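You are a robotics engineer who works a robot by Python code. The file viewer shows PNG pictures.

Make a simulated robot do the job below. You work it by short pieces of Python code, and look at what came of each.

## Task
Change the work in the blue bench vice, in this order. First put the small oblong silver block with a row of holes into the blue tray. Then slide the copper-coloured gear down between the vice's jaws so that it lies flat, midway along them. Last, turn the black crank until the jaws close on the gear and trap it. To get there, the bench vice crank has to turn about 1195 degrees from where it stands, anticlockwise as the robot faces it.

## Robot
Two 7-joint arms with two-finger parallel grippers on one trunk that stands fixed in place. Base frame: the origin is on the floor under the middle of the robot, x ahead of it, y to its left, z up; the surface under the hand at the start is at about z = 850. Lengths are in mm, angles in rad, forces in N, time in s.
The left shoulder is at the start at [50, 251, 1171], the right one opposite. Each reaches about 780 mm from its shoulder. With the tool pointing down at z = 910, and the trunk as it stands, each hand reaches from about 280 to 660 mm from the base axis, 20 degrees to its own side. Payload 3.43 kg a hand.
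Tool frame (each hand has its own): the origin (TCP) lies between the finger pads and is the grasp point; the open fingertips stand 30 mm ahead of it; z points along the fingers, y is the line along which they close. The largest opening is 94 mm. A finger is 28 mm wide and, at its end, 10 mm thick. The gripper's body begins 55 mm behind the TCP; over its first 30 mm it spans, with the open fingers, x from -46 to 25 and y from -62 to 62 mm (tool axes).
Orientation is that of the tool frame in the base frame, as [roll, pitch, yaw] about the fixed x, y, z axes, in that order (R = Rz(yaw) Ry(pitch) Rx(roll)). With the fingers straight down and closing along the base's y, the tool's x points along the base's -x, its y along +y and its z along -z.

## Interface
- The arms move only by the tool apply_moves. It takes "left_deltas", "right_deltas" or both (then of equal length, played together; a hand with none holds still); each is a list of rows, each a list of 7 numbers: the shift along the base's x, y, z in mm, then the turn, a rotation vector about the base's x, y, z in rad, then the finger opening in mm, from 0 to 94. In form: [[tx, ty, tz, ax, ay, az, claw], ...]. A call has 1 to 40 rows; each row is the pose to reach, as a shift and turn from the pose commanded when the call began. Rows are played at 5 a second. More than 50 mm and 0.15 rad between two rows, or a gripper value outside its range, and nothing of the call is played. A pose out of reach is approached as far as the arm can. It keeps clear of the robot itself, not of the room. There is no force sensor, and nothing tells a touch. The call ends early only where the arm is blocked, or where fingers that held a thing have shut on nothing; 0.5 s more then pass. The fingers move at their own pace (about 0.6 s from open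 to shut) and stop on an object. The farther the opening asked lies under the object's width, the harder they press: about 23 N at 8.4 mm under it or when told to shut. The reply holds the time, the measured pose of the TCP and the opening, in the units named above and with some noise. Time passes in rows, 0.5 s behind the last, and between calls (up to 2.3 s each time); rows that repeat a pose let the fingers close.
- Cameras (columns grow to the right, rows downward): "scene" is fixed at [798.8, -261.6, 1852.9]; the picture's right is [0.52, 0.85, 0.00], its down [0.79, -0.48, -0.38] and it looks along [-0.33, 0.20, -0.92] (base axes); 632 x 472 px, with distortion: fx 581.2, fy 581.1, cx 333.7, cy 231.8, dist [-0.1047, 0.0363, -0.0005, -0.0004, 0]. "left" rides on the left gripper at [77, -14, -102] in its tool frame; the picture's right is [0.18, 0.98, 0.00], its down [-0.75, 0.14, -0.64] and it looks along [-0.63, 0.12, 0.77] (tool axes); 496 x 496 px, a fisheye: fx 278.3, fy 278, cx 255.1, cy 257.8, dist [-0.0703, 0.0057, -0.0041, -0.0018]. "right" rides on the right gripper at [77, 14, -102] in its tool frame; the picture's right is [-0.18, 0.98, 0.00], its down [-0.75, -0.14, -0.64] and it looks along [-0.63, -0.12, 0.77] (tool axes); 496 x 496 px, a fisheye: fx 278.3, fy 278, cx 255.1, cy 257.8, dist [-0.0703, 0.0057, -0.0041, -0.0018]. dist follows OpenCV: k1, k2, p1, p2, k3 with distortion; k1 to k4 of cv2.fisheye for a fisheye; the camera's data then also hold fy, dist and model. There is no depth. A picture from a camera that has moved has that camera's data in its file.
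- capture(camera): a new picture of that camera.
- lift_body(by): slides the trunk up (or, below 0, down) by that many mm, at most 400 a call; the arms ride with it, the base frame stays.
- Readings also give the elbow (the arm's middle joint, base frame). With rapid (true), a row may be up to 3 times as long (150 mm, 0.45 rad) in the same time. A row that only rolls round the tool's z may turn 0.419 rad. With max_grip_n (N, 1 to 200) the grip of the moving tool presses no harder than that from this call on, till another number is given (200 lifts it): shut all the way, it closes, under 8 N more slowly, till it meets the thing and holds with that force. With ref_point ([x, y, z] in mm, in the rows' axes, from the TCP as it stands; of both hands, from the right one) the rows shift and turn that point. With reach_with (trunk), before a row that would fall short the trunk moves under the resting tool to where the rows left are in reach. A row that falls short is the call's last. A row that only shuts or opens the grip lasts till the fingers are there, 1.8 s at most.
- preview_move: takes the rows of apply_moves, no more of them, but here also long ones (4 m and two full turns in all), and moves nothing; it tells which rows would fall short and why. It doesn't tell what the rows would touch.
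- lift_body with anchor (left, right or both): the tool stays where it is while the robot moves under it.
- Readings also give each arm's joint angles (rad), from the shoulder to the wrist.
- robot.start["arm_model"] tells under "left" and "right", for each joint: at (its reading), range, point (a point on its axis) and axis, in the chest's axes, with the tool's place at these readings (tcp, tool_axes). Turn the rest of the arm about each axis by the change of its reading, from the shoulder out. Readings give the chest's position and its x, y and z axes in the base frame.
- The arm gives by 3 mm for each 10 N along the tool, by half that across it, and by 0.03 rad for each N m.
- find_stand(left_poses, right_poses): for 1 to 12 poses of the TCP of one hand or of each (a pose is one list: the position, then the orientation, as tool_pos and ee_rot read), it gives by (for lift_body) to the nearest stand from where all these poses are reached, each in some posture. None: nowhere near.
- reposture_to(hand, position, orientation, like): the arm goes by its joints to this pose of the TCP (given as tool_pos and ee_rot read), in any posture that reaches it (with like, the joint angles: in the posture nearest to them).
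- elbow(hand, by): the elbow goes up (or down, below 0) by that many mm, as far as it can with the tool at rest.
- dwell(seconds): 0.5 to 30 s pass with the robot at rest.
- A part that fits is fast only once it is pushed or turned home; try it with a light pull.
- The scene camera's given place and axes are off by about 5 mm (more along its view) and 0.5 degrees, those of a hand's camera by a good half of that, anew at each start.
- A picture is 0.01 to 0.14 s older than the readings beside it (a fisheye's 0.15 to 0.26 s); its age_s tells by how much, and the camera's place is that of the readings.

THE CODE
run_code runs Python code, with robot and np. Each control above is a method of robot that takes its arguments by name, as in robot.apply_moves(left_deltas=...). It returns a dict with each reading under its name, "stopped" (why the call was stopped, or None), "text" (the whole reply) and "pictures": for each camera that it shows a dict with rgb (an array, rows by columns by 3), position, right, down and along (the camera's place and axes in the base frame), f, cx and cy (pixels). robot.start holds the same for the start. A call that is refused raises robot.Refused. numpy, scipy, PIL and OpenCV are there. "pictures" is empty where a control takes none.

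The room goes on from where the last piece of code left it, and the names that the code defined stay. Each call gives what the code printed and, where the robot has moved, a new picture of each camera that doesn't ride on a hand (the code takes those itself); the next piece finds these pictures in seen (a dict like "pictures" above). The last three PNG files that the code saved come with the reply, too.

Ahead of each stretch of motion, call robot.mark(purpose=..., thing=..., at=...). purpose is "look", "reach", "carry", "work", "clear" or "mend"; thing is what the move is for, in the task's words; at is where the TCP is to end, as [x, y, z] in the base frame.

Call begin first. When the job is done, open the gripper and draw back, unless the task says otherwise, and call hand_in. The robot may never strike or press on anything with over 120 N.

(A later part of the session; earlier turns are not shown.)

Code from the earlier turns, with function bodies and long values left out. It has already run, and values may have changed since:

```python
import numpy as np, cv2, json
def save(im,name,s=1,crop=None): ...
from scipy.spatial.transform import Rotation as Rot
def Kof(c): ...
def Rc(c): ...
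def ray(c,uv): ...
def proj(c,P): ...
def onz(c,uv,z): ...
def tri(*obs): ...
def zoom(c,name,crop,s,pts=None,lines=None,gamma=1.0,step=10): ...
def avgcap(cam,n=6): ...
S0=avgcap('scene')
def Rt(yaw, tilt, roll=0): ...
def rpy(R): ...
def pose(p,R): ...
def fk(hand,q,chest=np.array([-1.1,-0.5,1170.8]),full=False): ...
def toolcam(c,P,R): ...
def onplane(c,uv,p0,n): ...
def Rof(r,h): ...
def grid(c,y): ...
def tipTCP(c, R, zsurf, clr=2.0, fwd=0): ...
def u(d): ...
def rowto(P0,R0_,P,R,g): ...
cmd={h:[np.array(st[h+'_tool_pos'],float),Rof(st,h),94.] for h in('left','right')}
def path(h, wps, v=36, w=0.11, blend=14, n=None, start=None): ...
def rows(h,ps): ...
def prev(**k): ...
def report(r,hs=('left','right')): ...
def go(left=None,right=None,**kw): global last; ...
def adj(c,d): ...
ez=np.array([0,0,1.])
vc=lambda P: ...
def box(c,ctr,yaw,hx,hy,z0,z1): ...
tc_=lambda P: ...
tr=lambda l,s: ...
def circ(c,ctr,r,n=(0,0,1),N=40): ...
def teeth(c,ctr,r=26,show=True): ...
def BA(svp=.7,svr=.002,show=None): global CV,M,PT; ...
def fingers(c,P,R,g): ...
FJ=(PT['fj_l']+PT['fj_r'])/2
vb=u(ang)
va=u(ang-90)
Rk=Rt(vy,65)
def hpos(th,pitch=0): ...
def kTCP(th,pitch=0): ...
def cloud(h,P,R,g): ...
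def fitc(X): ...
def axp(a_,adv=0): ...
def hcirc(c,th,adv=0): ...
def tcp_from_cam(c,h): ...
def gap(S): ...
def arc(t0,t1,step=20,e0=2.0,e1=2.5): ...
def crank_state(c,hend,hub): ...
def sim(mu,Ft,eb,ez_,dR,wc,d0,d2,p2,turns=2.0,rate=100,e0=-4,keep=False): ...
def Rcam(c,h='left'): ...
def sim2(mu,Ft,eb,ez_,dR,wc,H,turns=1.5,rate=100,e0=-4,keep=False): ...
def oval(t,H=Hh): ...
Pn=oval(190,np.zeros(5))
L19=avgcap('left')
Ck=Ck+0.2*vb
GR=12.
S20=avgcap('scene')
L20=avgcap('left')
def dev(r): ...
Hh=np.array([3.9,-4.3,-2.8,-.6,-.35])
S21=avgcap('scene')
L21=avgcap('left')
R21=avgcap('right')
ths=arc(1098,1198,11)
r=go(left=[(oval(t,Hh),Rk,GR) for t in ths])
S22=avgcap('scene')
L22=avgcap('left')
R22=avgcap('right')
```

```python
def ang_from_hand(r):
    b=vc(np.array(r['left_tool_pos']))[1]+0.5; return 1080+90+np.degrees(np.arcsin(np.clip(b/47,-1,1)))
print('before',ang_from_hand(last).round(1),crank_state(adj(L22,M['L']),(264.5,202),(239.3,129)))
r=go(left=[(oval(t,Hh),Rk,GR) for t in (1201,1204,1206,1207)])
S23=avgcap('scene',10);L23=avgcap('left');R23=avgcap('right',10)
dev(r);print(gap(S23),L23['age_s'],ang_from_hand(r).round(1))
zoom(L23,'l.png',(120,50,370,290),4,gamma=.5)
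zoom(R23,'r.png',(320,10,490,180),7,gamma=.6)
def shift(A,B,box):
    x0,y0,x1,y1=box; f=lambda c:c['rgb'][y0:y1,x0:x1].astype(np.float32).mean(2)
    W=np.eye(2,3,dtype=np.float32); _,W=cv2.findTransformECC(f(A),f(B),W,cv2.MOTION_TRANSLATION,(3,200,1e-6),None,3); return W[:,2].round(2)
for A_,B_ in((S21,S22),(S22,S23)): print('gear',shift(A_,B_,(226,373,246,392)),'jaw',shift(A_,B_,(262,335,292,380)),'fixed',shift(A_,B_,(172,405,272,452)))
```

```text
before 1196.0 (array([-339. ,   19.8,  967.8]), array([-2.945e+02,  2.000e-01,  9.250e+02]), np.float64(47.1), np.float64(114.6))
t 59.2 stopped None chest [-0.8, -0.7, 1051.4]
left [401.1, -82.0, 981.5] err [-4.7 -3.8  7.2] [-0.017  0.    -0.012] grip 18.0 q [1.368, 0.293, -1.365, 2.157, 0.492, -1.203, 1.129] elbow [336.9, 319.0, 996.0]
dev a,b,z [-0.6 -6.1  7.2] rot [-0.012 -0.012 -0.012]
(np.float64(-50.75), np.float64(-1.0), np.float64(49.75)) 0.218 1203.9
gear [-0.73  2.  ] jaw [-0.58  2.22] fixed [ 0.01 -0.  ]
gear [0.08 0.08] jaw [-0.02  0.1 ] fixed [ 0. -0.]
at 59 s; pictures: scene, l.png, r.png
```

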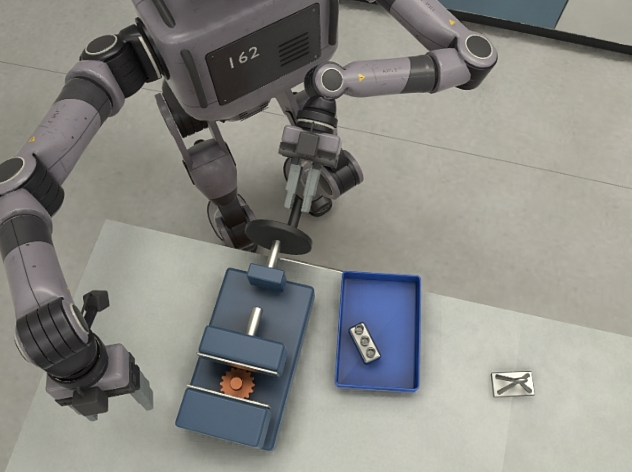

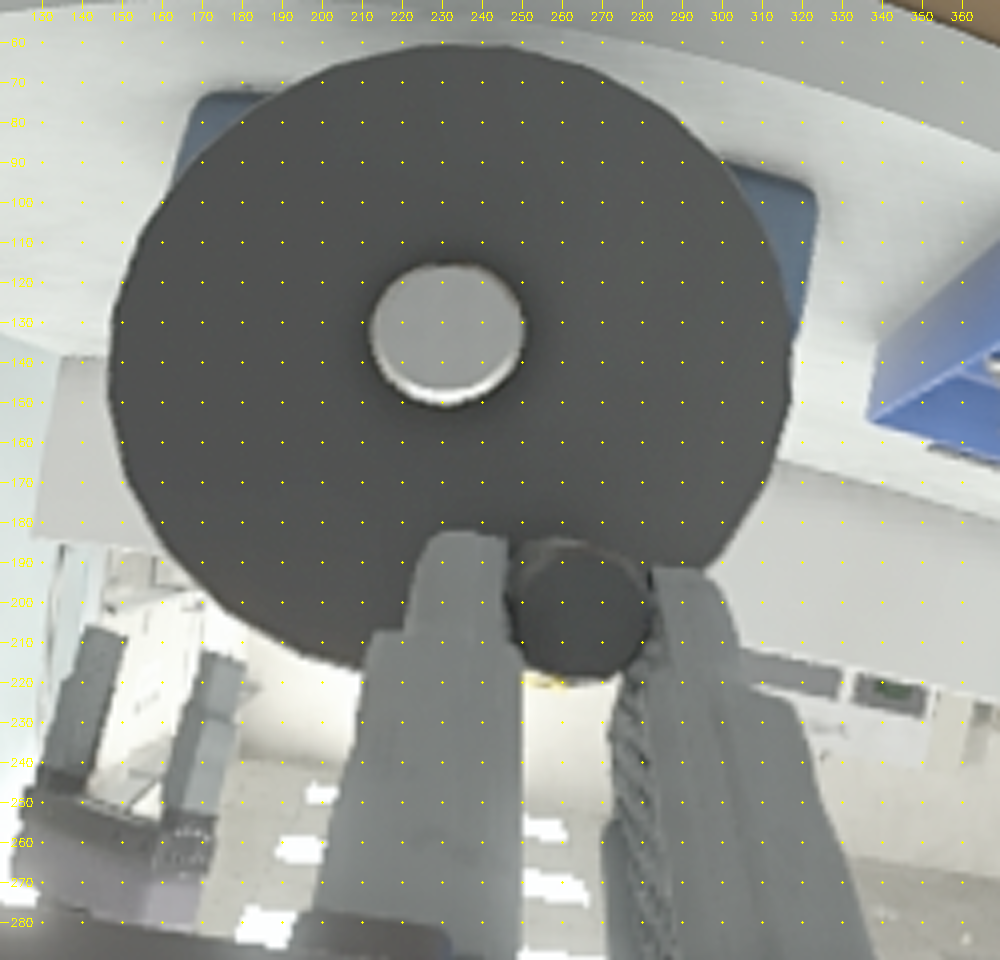

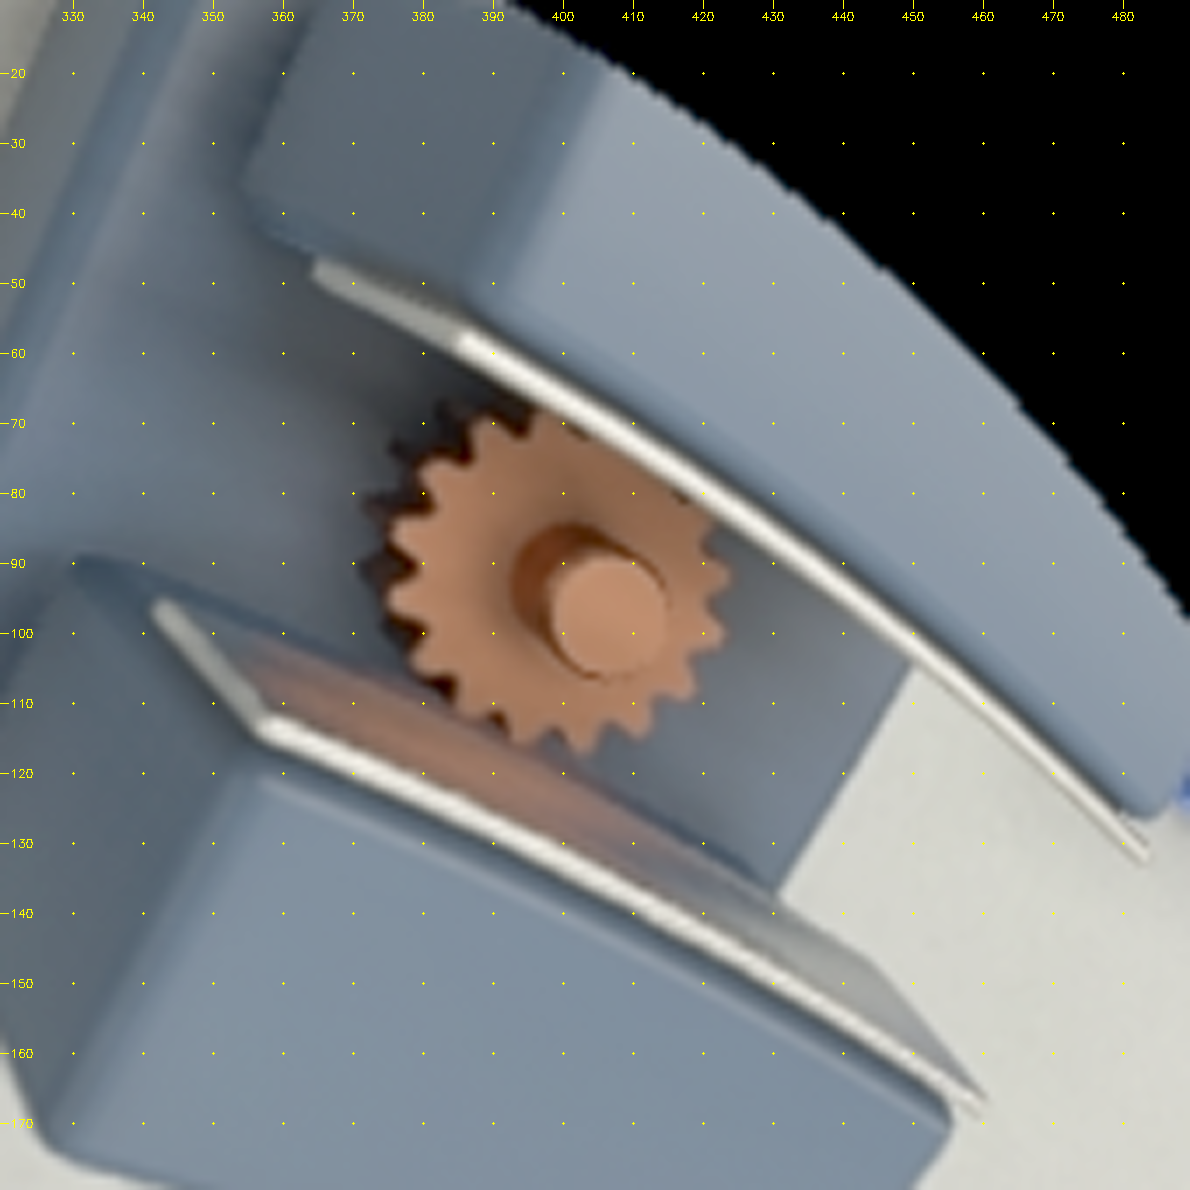

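```python
print(crank_state(adj(L23,M['L']),(264.5,202),(231.2,132.5)))
r=go(left=[(oval(t,Hh),Rk,GR) for t in (1210,1213,1215,1216)])
S24=avgcap('scene',10);L24=avgcap('left');R24=avgcap('right',10)
dev(r);print(gap(S24),L24['age_s'],ang_from_hand(r).round(1))
zoom(L24,'l.png',(120,50,370,290),4,gamma=.5)
zoom(R24,'r.png',(320,10,490,180),7,gamma=.6)
for A_,B_ in((S22,S23),(S23,S24),(S22,S24)): print('gear',shift(A_,B_,(226,373,246,392)),'jaw',shift(A_,B_,(262,335,292,380)),'fixed',shift(A_,B_,(172,405,272,452)))
def rshift(A_,B_):
    f=shift(A_,B_,(322,82,366,128)); print('R gear',(shift(A_,B_,(388,83,418,110))-f).round(2),'jaw',(shift(A_,B_,(358,38,394,62))-f).round(2),'fixed',f)
for A_,B_ in((R21,R22),(R22,R23),(R23,R24)): rshift(A_,B_)
```

```text
(array([-339. ,   24.4,  964.1]), array([-294.5,    0. ,  924.8]), np.float64(46.3), np.float64(121.8))
t 60.1 stopped None chest [-1.7, -1.0, 1049.7]
left [402.6, -80.3, 980.5] err [-7.2 -6.2 12.5] [-0.028 -0.007 -0.024] grip 17.8 q [1.354, 0.309, -1.368, 2.161, 0.475, -1.175, 1.122] elbow [333.1, 321.7, 993.1]
dev a,b,z [-0.8 -9.5 12.5] rot [-0.015 -0.025 -0.024]
(np.float64(-50.75), np.float64(-1.0), np.float64(49.75)) 0.235 1207.3
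gear [0.08 0.08] jaw [-0.02  0.1 ] fixed [ 0. -0.]
gear [-0.08  0.05] jaw [-0.06  0.06] fixed [ 0. -0.]
gear [-0.03  0.12] jaw [-0.07  0.2 ] fixed [ 0.01 -0.  ]
Traceback (most recent call last):
  File "code47", line 11, in <module>
    for A_,B_ in((R21,R22),(R22,R23),(R23,R24)): rshift(A_,B_)
                                                 ~~~~~~^^^^^^^
  File "code47", line 10, in rshift
    f=shift(A_,B_,(322,82,366,128)); print('R gear',(shift(A_,B_,(388,83,418,110))-f).round(2),'jaw',(shift(A_,B_,(358,38,394,62))-f).round(2),'fixed',f)
                                                                                                      ~~~~~^^^^^^^^^^^^^^^^^^^^^^^
  File "code46", line 12, in shift
    W=np.eye(2,3,dtype=np.float32); _,W=cv2.findTransformECC(f(A),f(B),W,cv2.MOTION_TRANSLATION,(3,200,1e-6),None,3); return W[:,2].round(2)
                                        ~~~~~~~~~~~~~~~~~~~~^^^^^^^^^^^^^^^^^^^^^^^^^^^^^^^^^^^^^^^^^^^^^^^^^^^^^^^^
cv2.error: OpenCV(4.12.0) /io/opencv/modules/video/src/ecc.cpp:589: error: (-7:Iterations do not converge) The algorithm stopped before its convergence. The correlation is going to be minimized. Images may be uncorrelated or non-overlapped in function 'findTransformECC'
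at 60 s; pictures: scene, l.png, r.png
```

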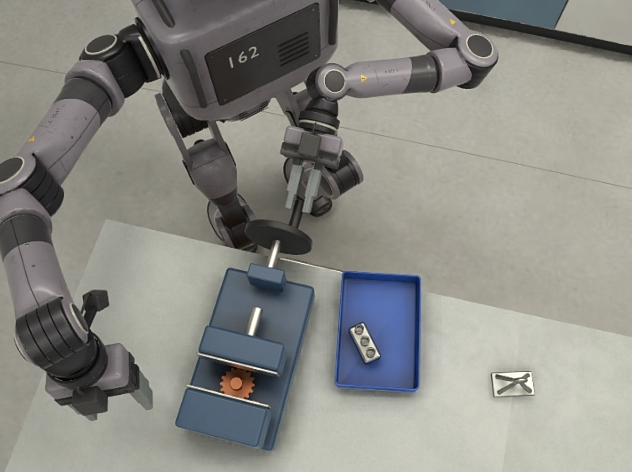

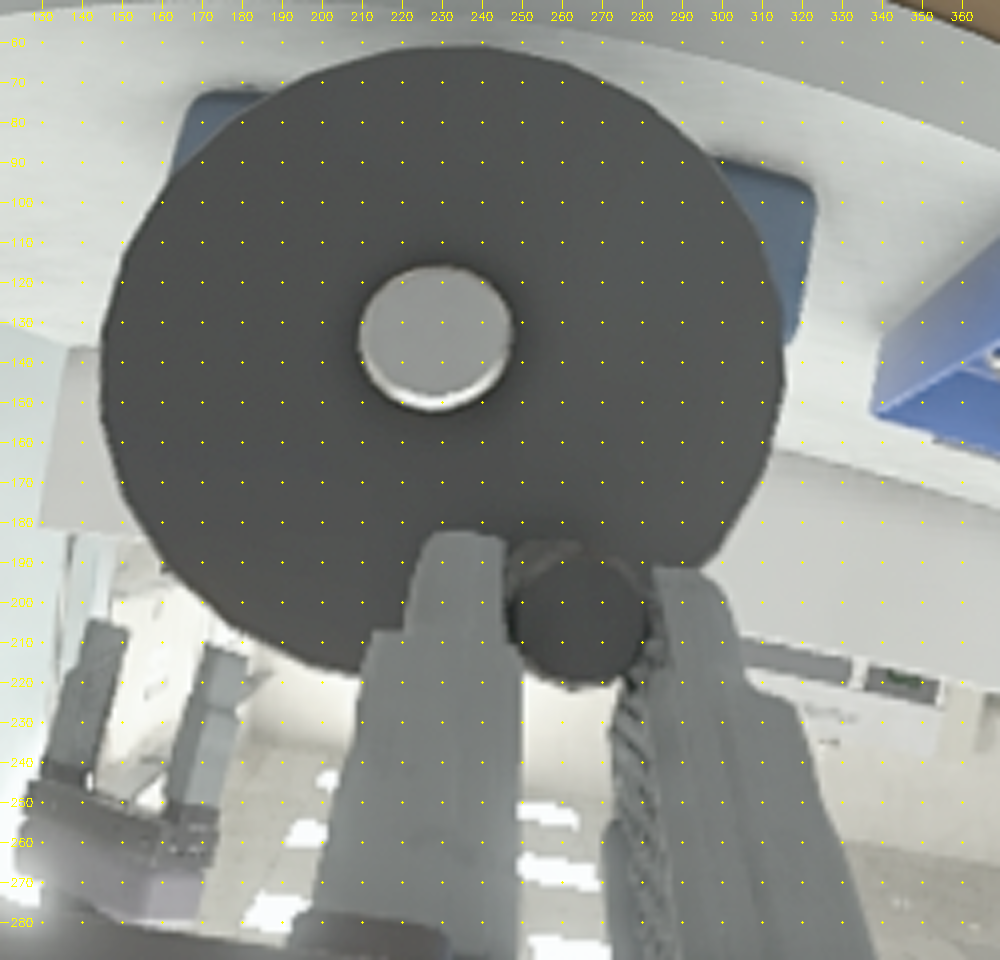

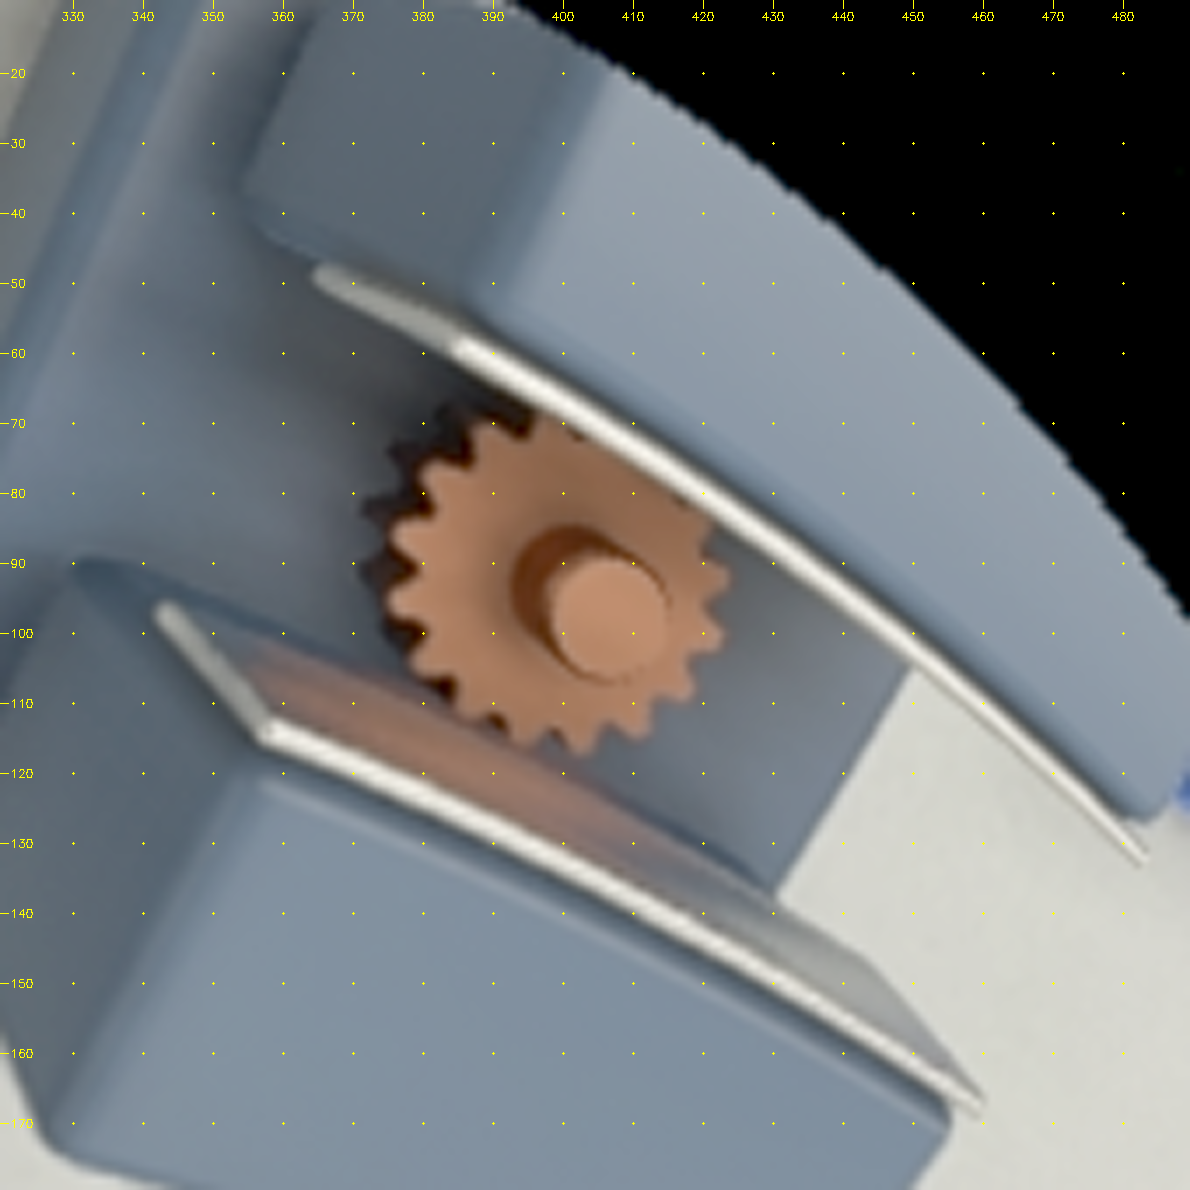

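```python
Pc=cmd['left'][0]; Pm=np.array(last['left_tool_pos'])
Pe=FJ-425*va+95*vb; Pe[2]=1035
robot.mark(purpose='clear',thing='black crank',at=[float(x) for x in Pe])
Pu=Pc+.92*(Pm-Pc)
r=go(left=[(Pc+.4*(Pm-Pc),Rk,GR),(Pc+.75*(Pm-Pc),Rk,GR),(Pu,Rk,46.),(Pu,Rk,46.)])
dev(r)
if r['left_grip_width']>30:
    r=go(left=path('left',[(Pu-32*va+14*ez+4*vb,Rk,46.),(Pe,Rk,46.)],v=26,blend=8))
S25=avgcap('scene',10);L25=avgcap('left');R25=avgcap('right',10)
print(gap(S25))
for A_,B_ in((S24,S25),(S22,S25)): print('gear',shift(A_,B_,(226,373,246,392)),'jaw',shift(A_,B_,(262,335,292,380)),'fixed',shift(A_,B_,(172,405,272,452)))
print('vice',shift(S0,S25,(172,405,272,452)),'tray',shift(S0,S25,(385,360,428,398)),'bracket',shift(S0,S25,(485,362,542,404)))
zoom(L25,'l.png',(40,0,290,220),5,gamma=.5)
zoom(R25,'r.png',(320,10,490,180),7,gamma=.6)
zoom(S25,'s.png',(150,150,560,472),3,gamma=.8,step=50)
```

```text
t 61.6 stopped None chest [0.4, -0.3, 1050.3]
left [403.5, -80.9, 979.3] err [ 0.3 -1.1 -0.2] [-0.002  0.004 -0.003] grip 45.9 q [1.368, 0.291, -1.365, 2.155, 0.496, -1.22, 1.124] elbow [338.2, 316.4, 997.5]
dev a,b,z [ 1.  -0.6 -0.2] rot [-0.005  0.001 -0.003]
t 64.0 stopped None chest [-0.4, -0.1, 1051.2]
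left [395.7, 22.4, 1035.1] err [1.  0.4 0.1] [-0.001  0.005 -0.   ] grip 45.9 q [1.466, 0.661, -1.189, 2.375, 0.826, -1.162, 1.012] elbow [295.3, 417.6, 1031.6]
(np.float64(-50.75), np.float64(-1.0), np.float64(49.75))
gear [-0.01  0.02] jaw [0.02 0.01] fixed [-0.01  0.01]
gear [-0.03  0.15] jaw [-0.04  0.19] fixed [-0.  0.]
vice [-0.06  0.07] tray [-0.01  0.02] bracket [0.02 0.  ]
at 64 s; pictures: scene, l.png, r.png, s.png
```

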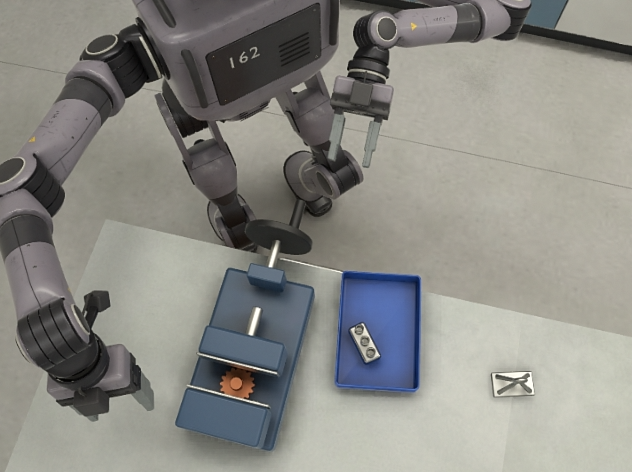

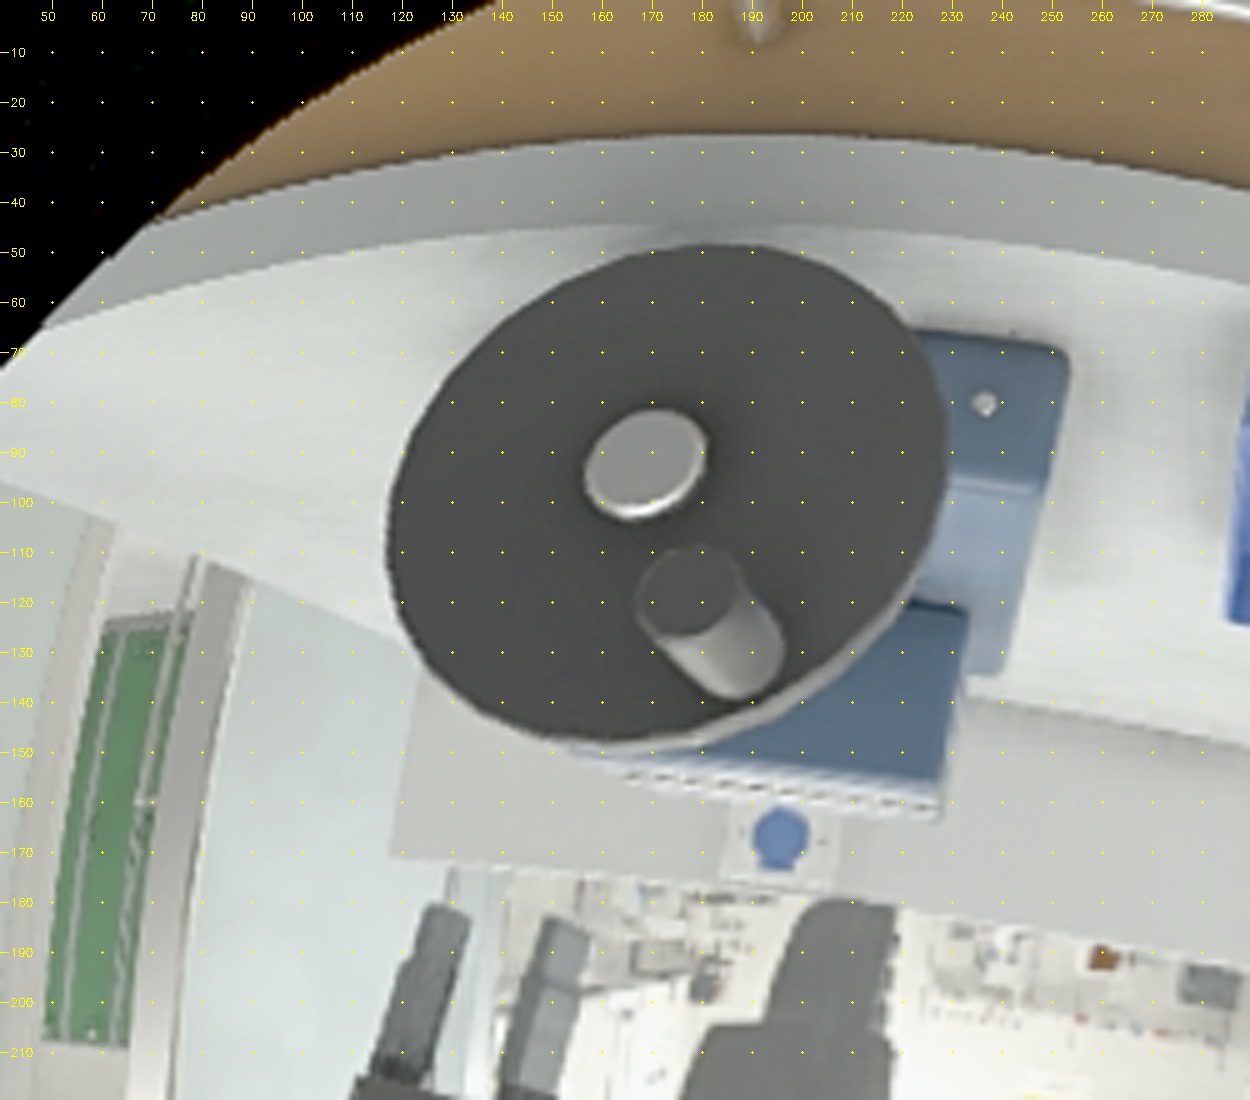

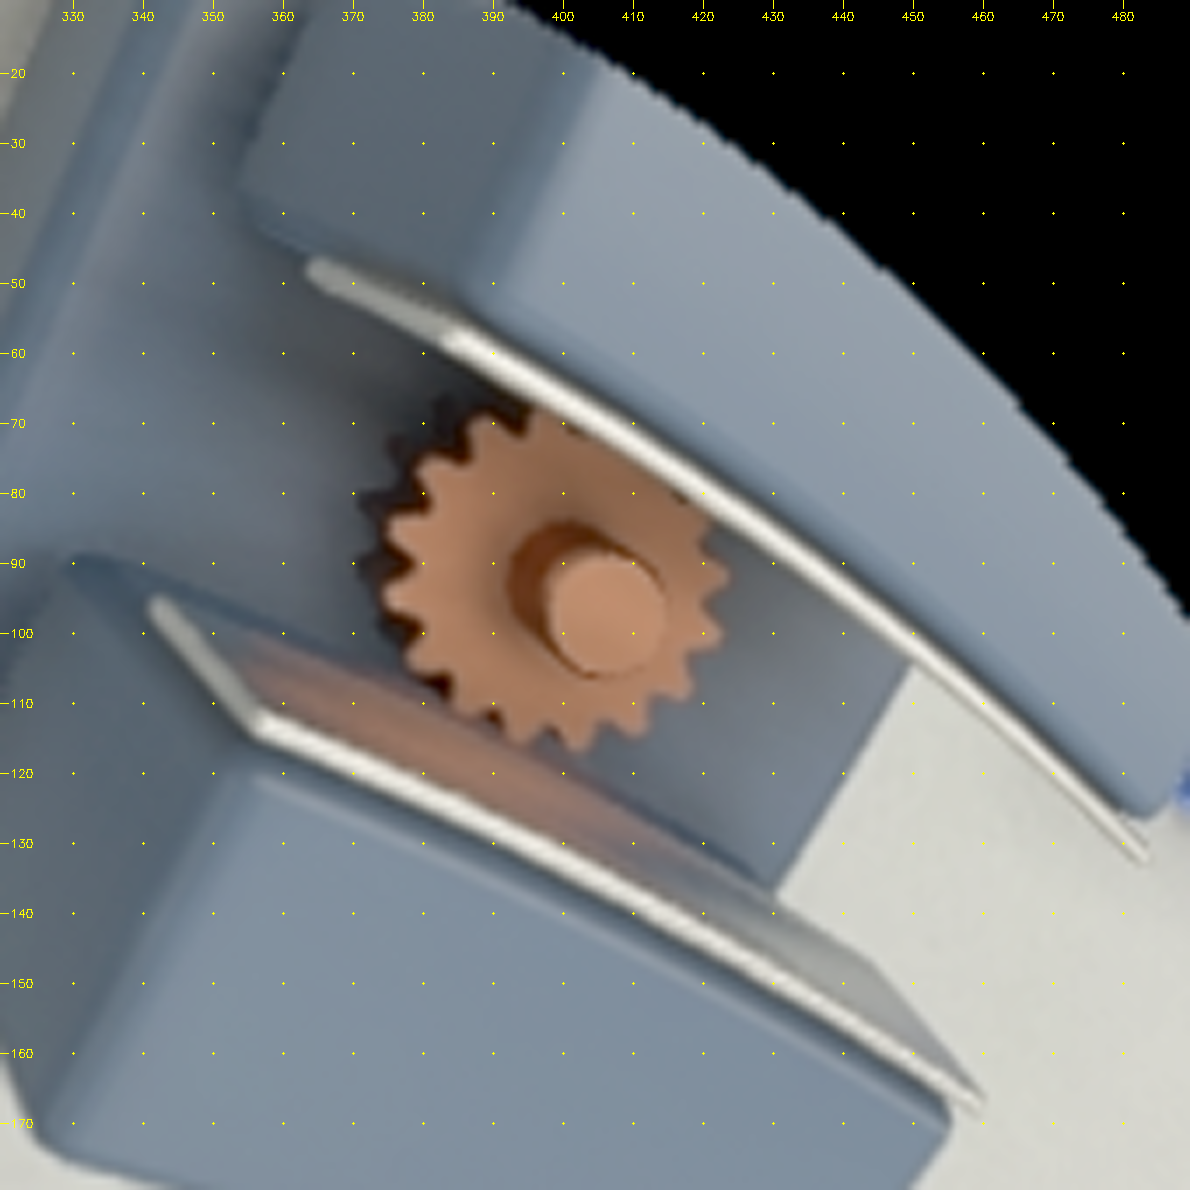

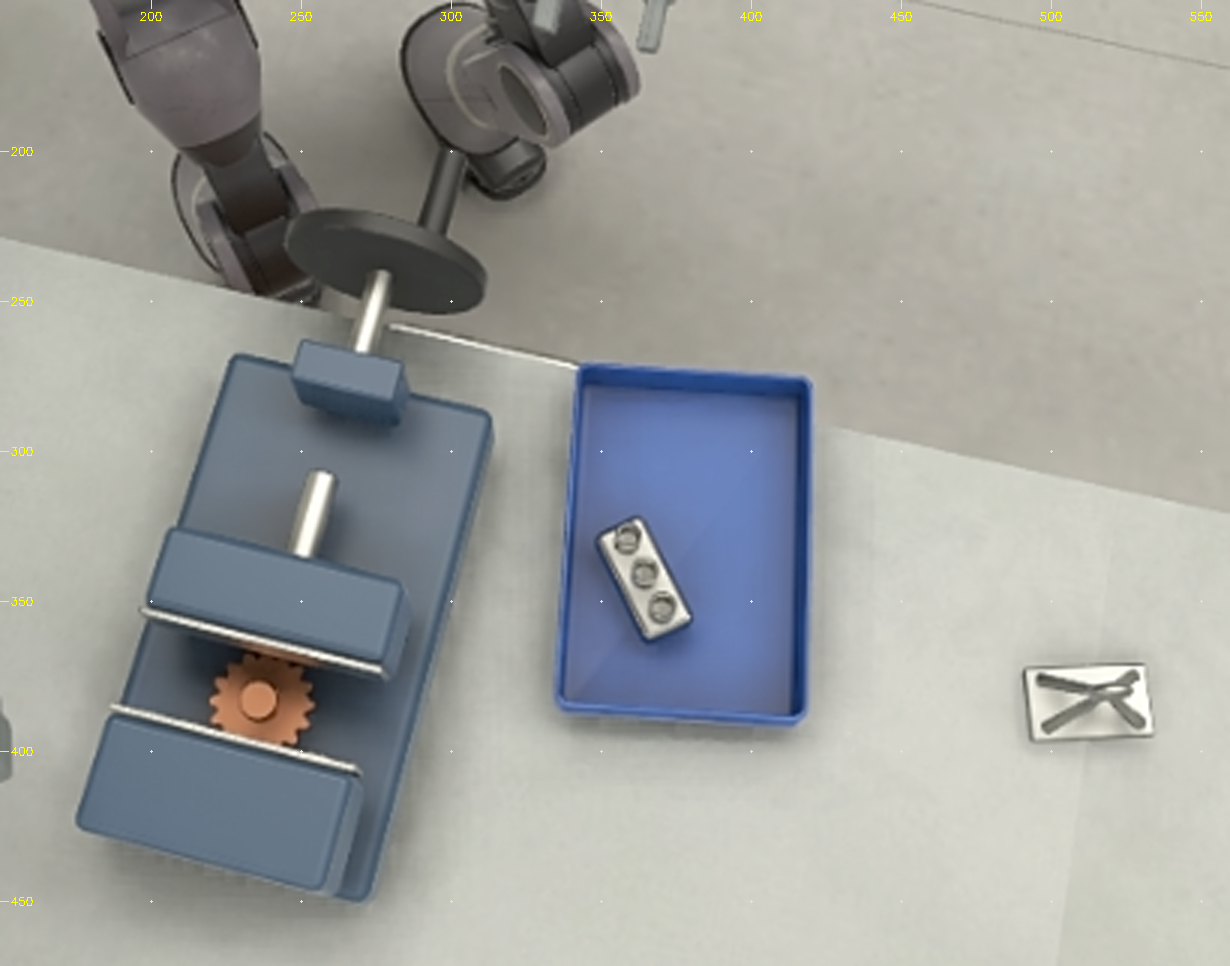

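```python
print(crank_state(adj(L25,M['L']),(177.3,117.8),(168.7,91.7)))
P,e=tri((CV['S0'],(235.6,382.7)),(adj(R25,M['R']),(406.5,97.3))); print('gear hub',vc(P),e)
print('jaw ends',vc(PT['fj_r']),vc(PT['fj_l']))
```

```text
(array([-339. ,   27.5,  963.4]), array([-294.5,    1.2,  925.5]), np.float64(46.1), np.float64(124.8))
gear hub [-25.6  -2.2 922.5] [0.7, 0.7]
jaw ends [ -0.  -64.  968.5] [  0.   63.4 968.3]
at 64 s; pictures: none, as the robot has not moved
```

Request:
hand_in()

```text
Handed in.
```

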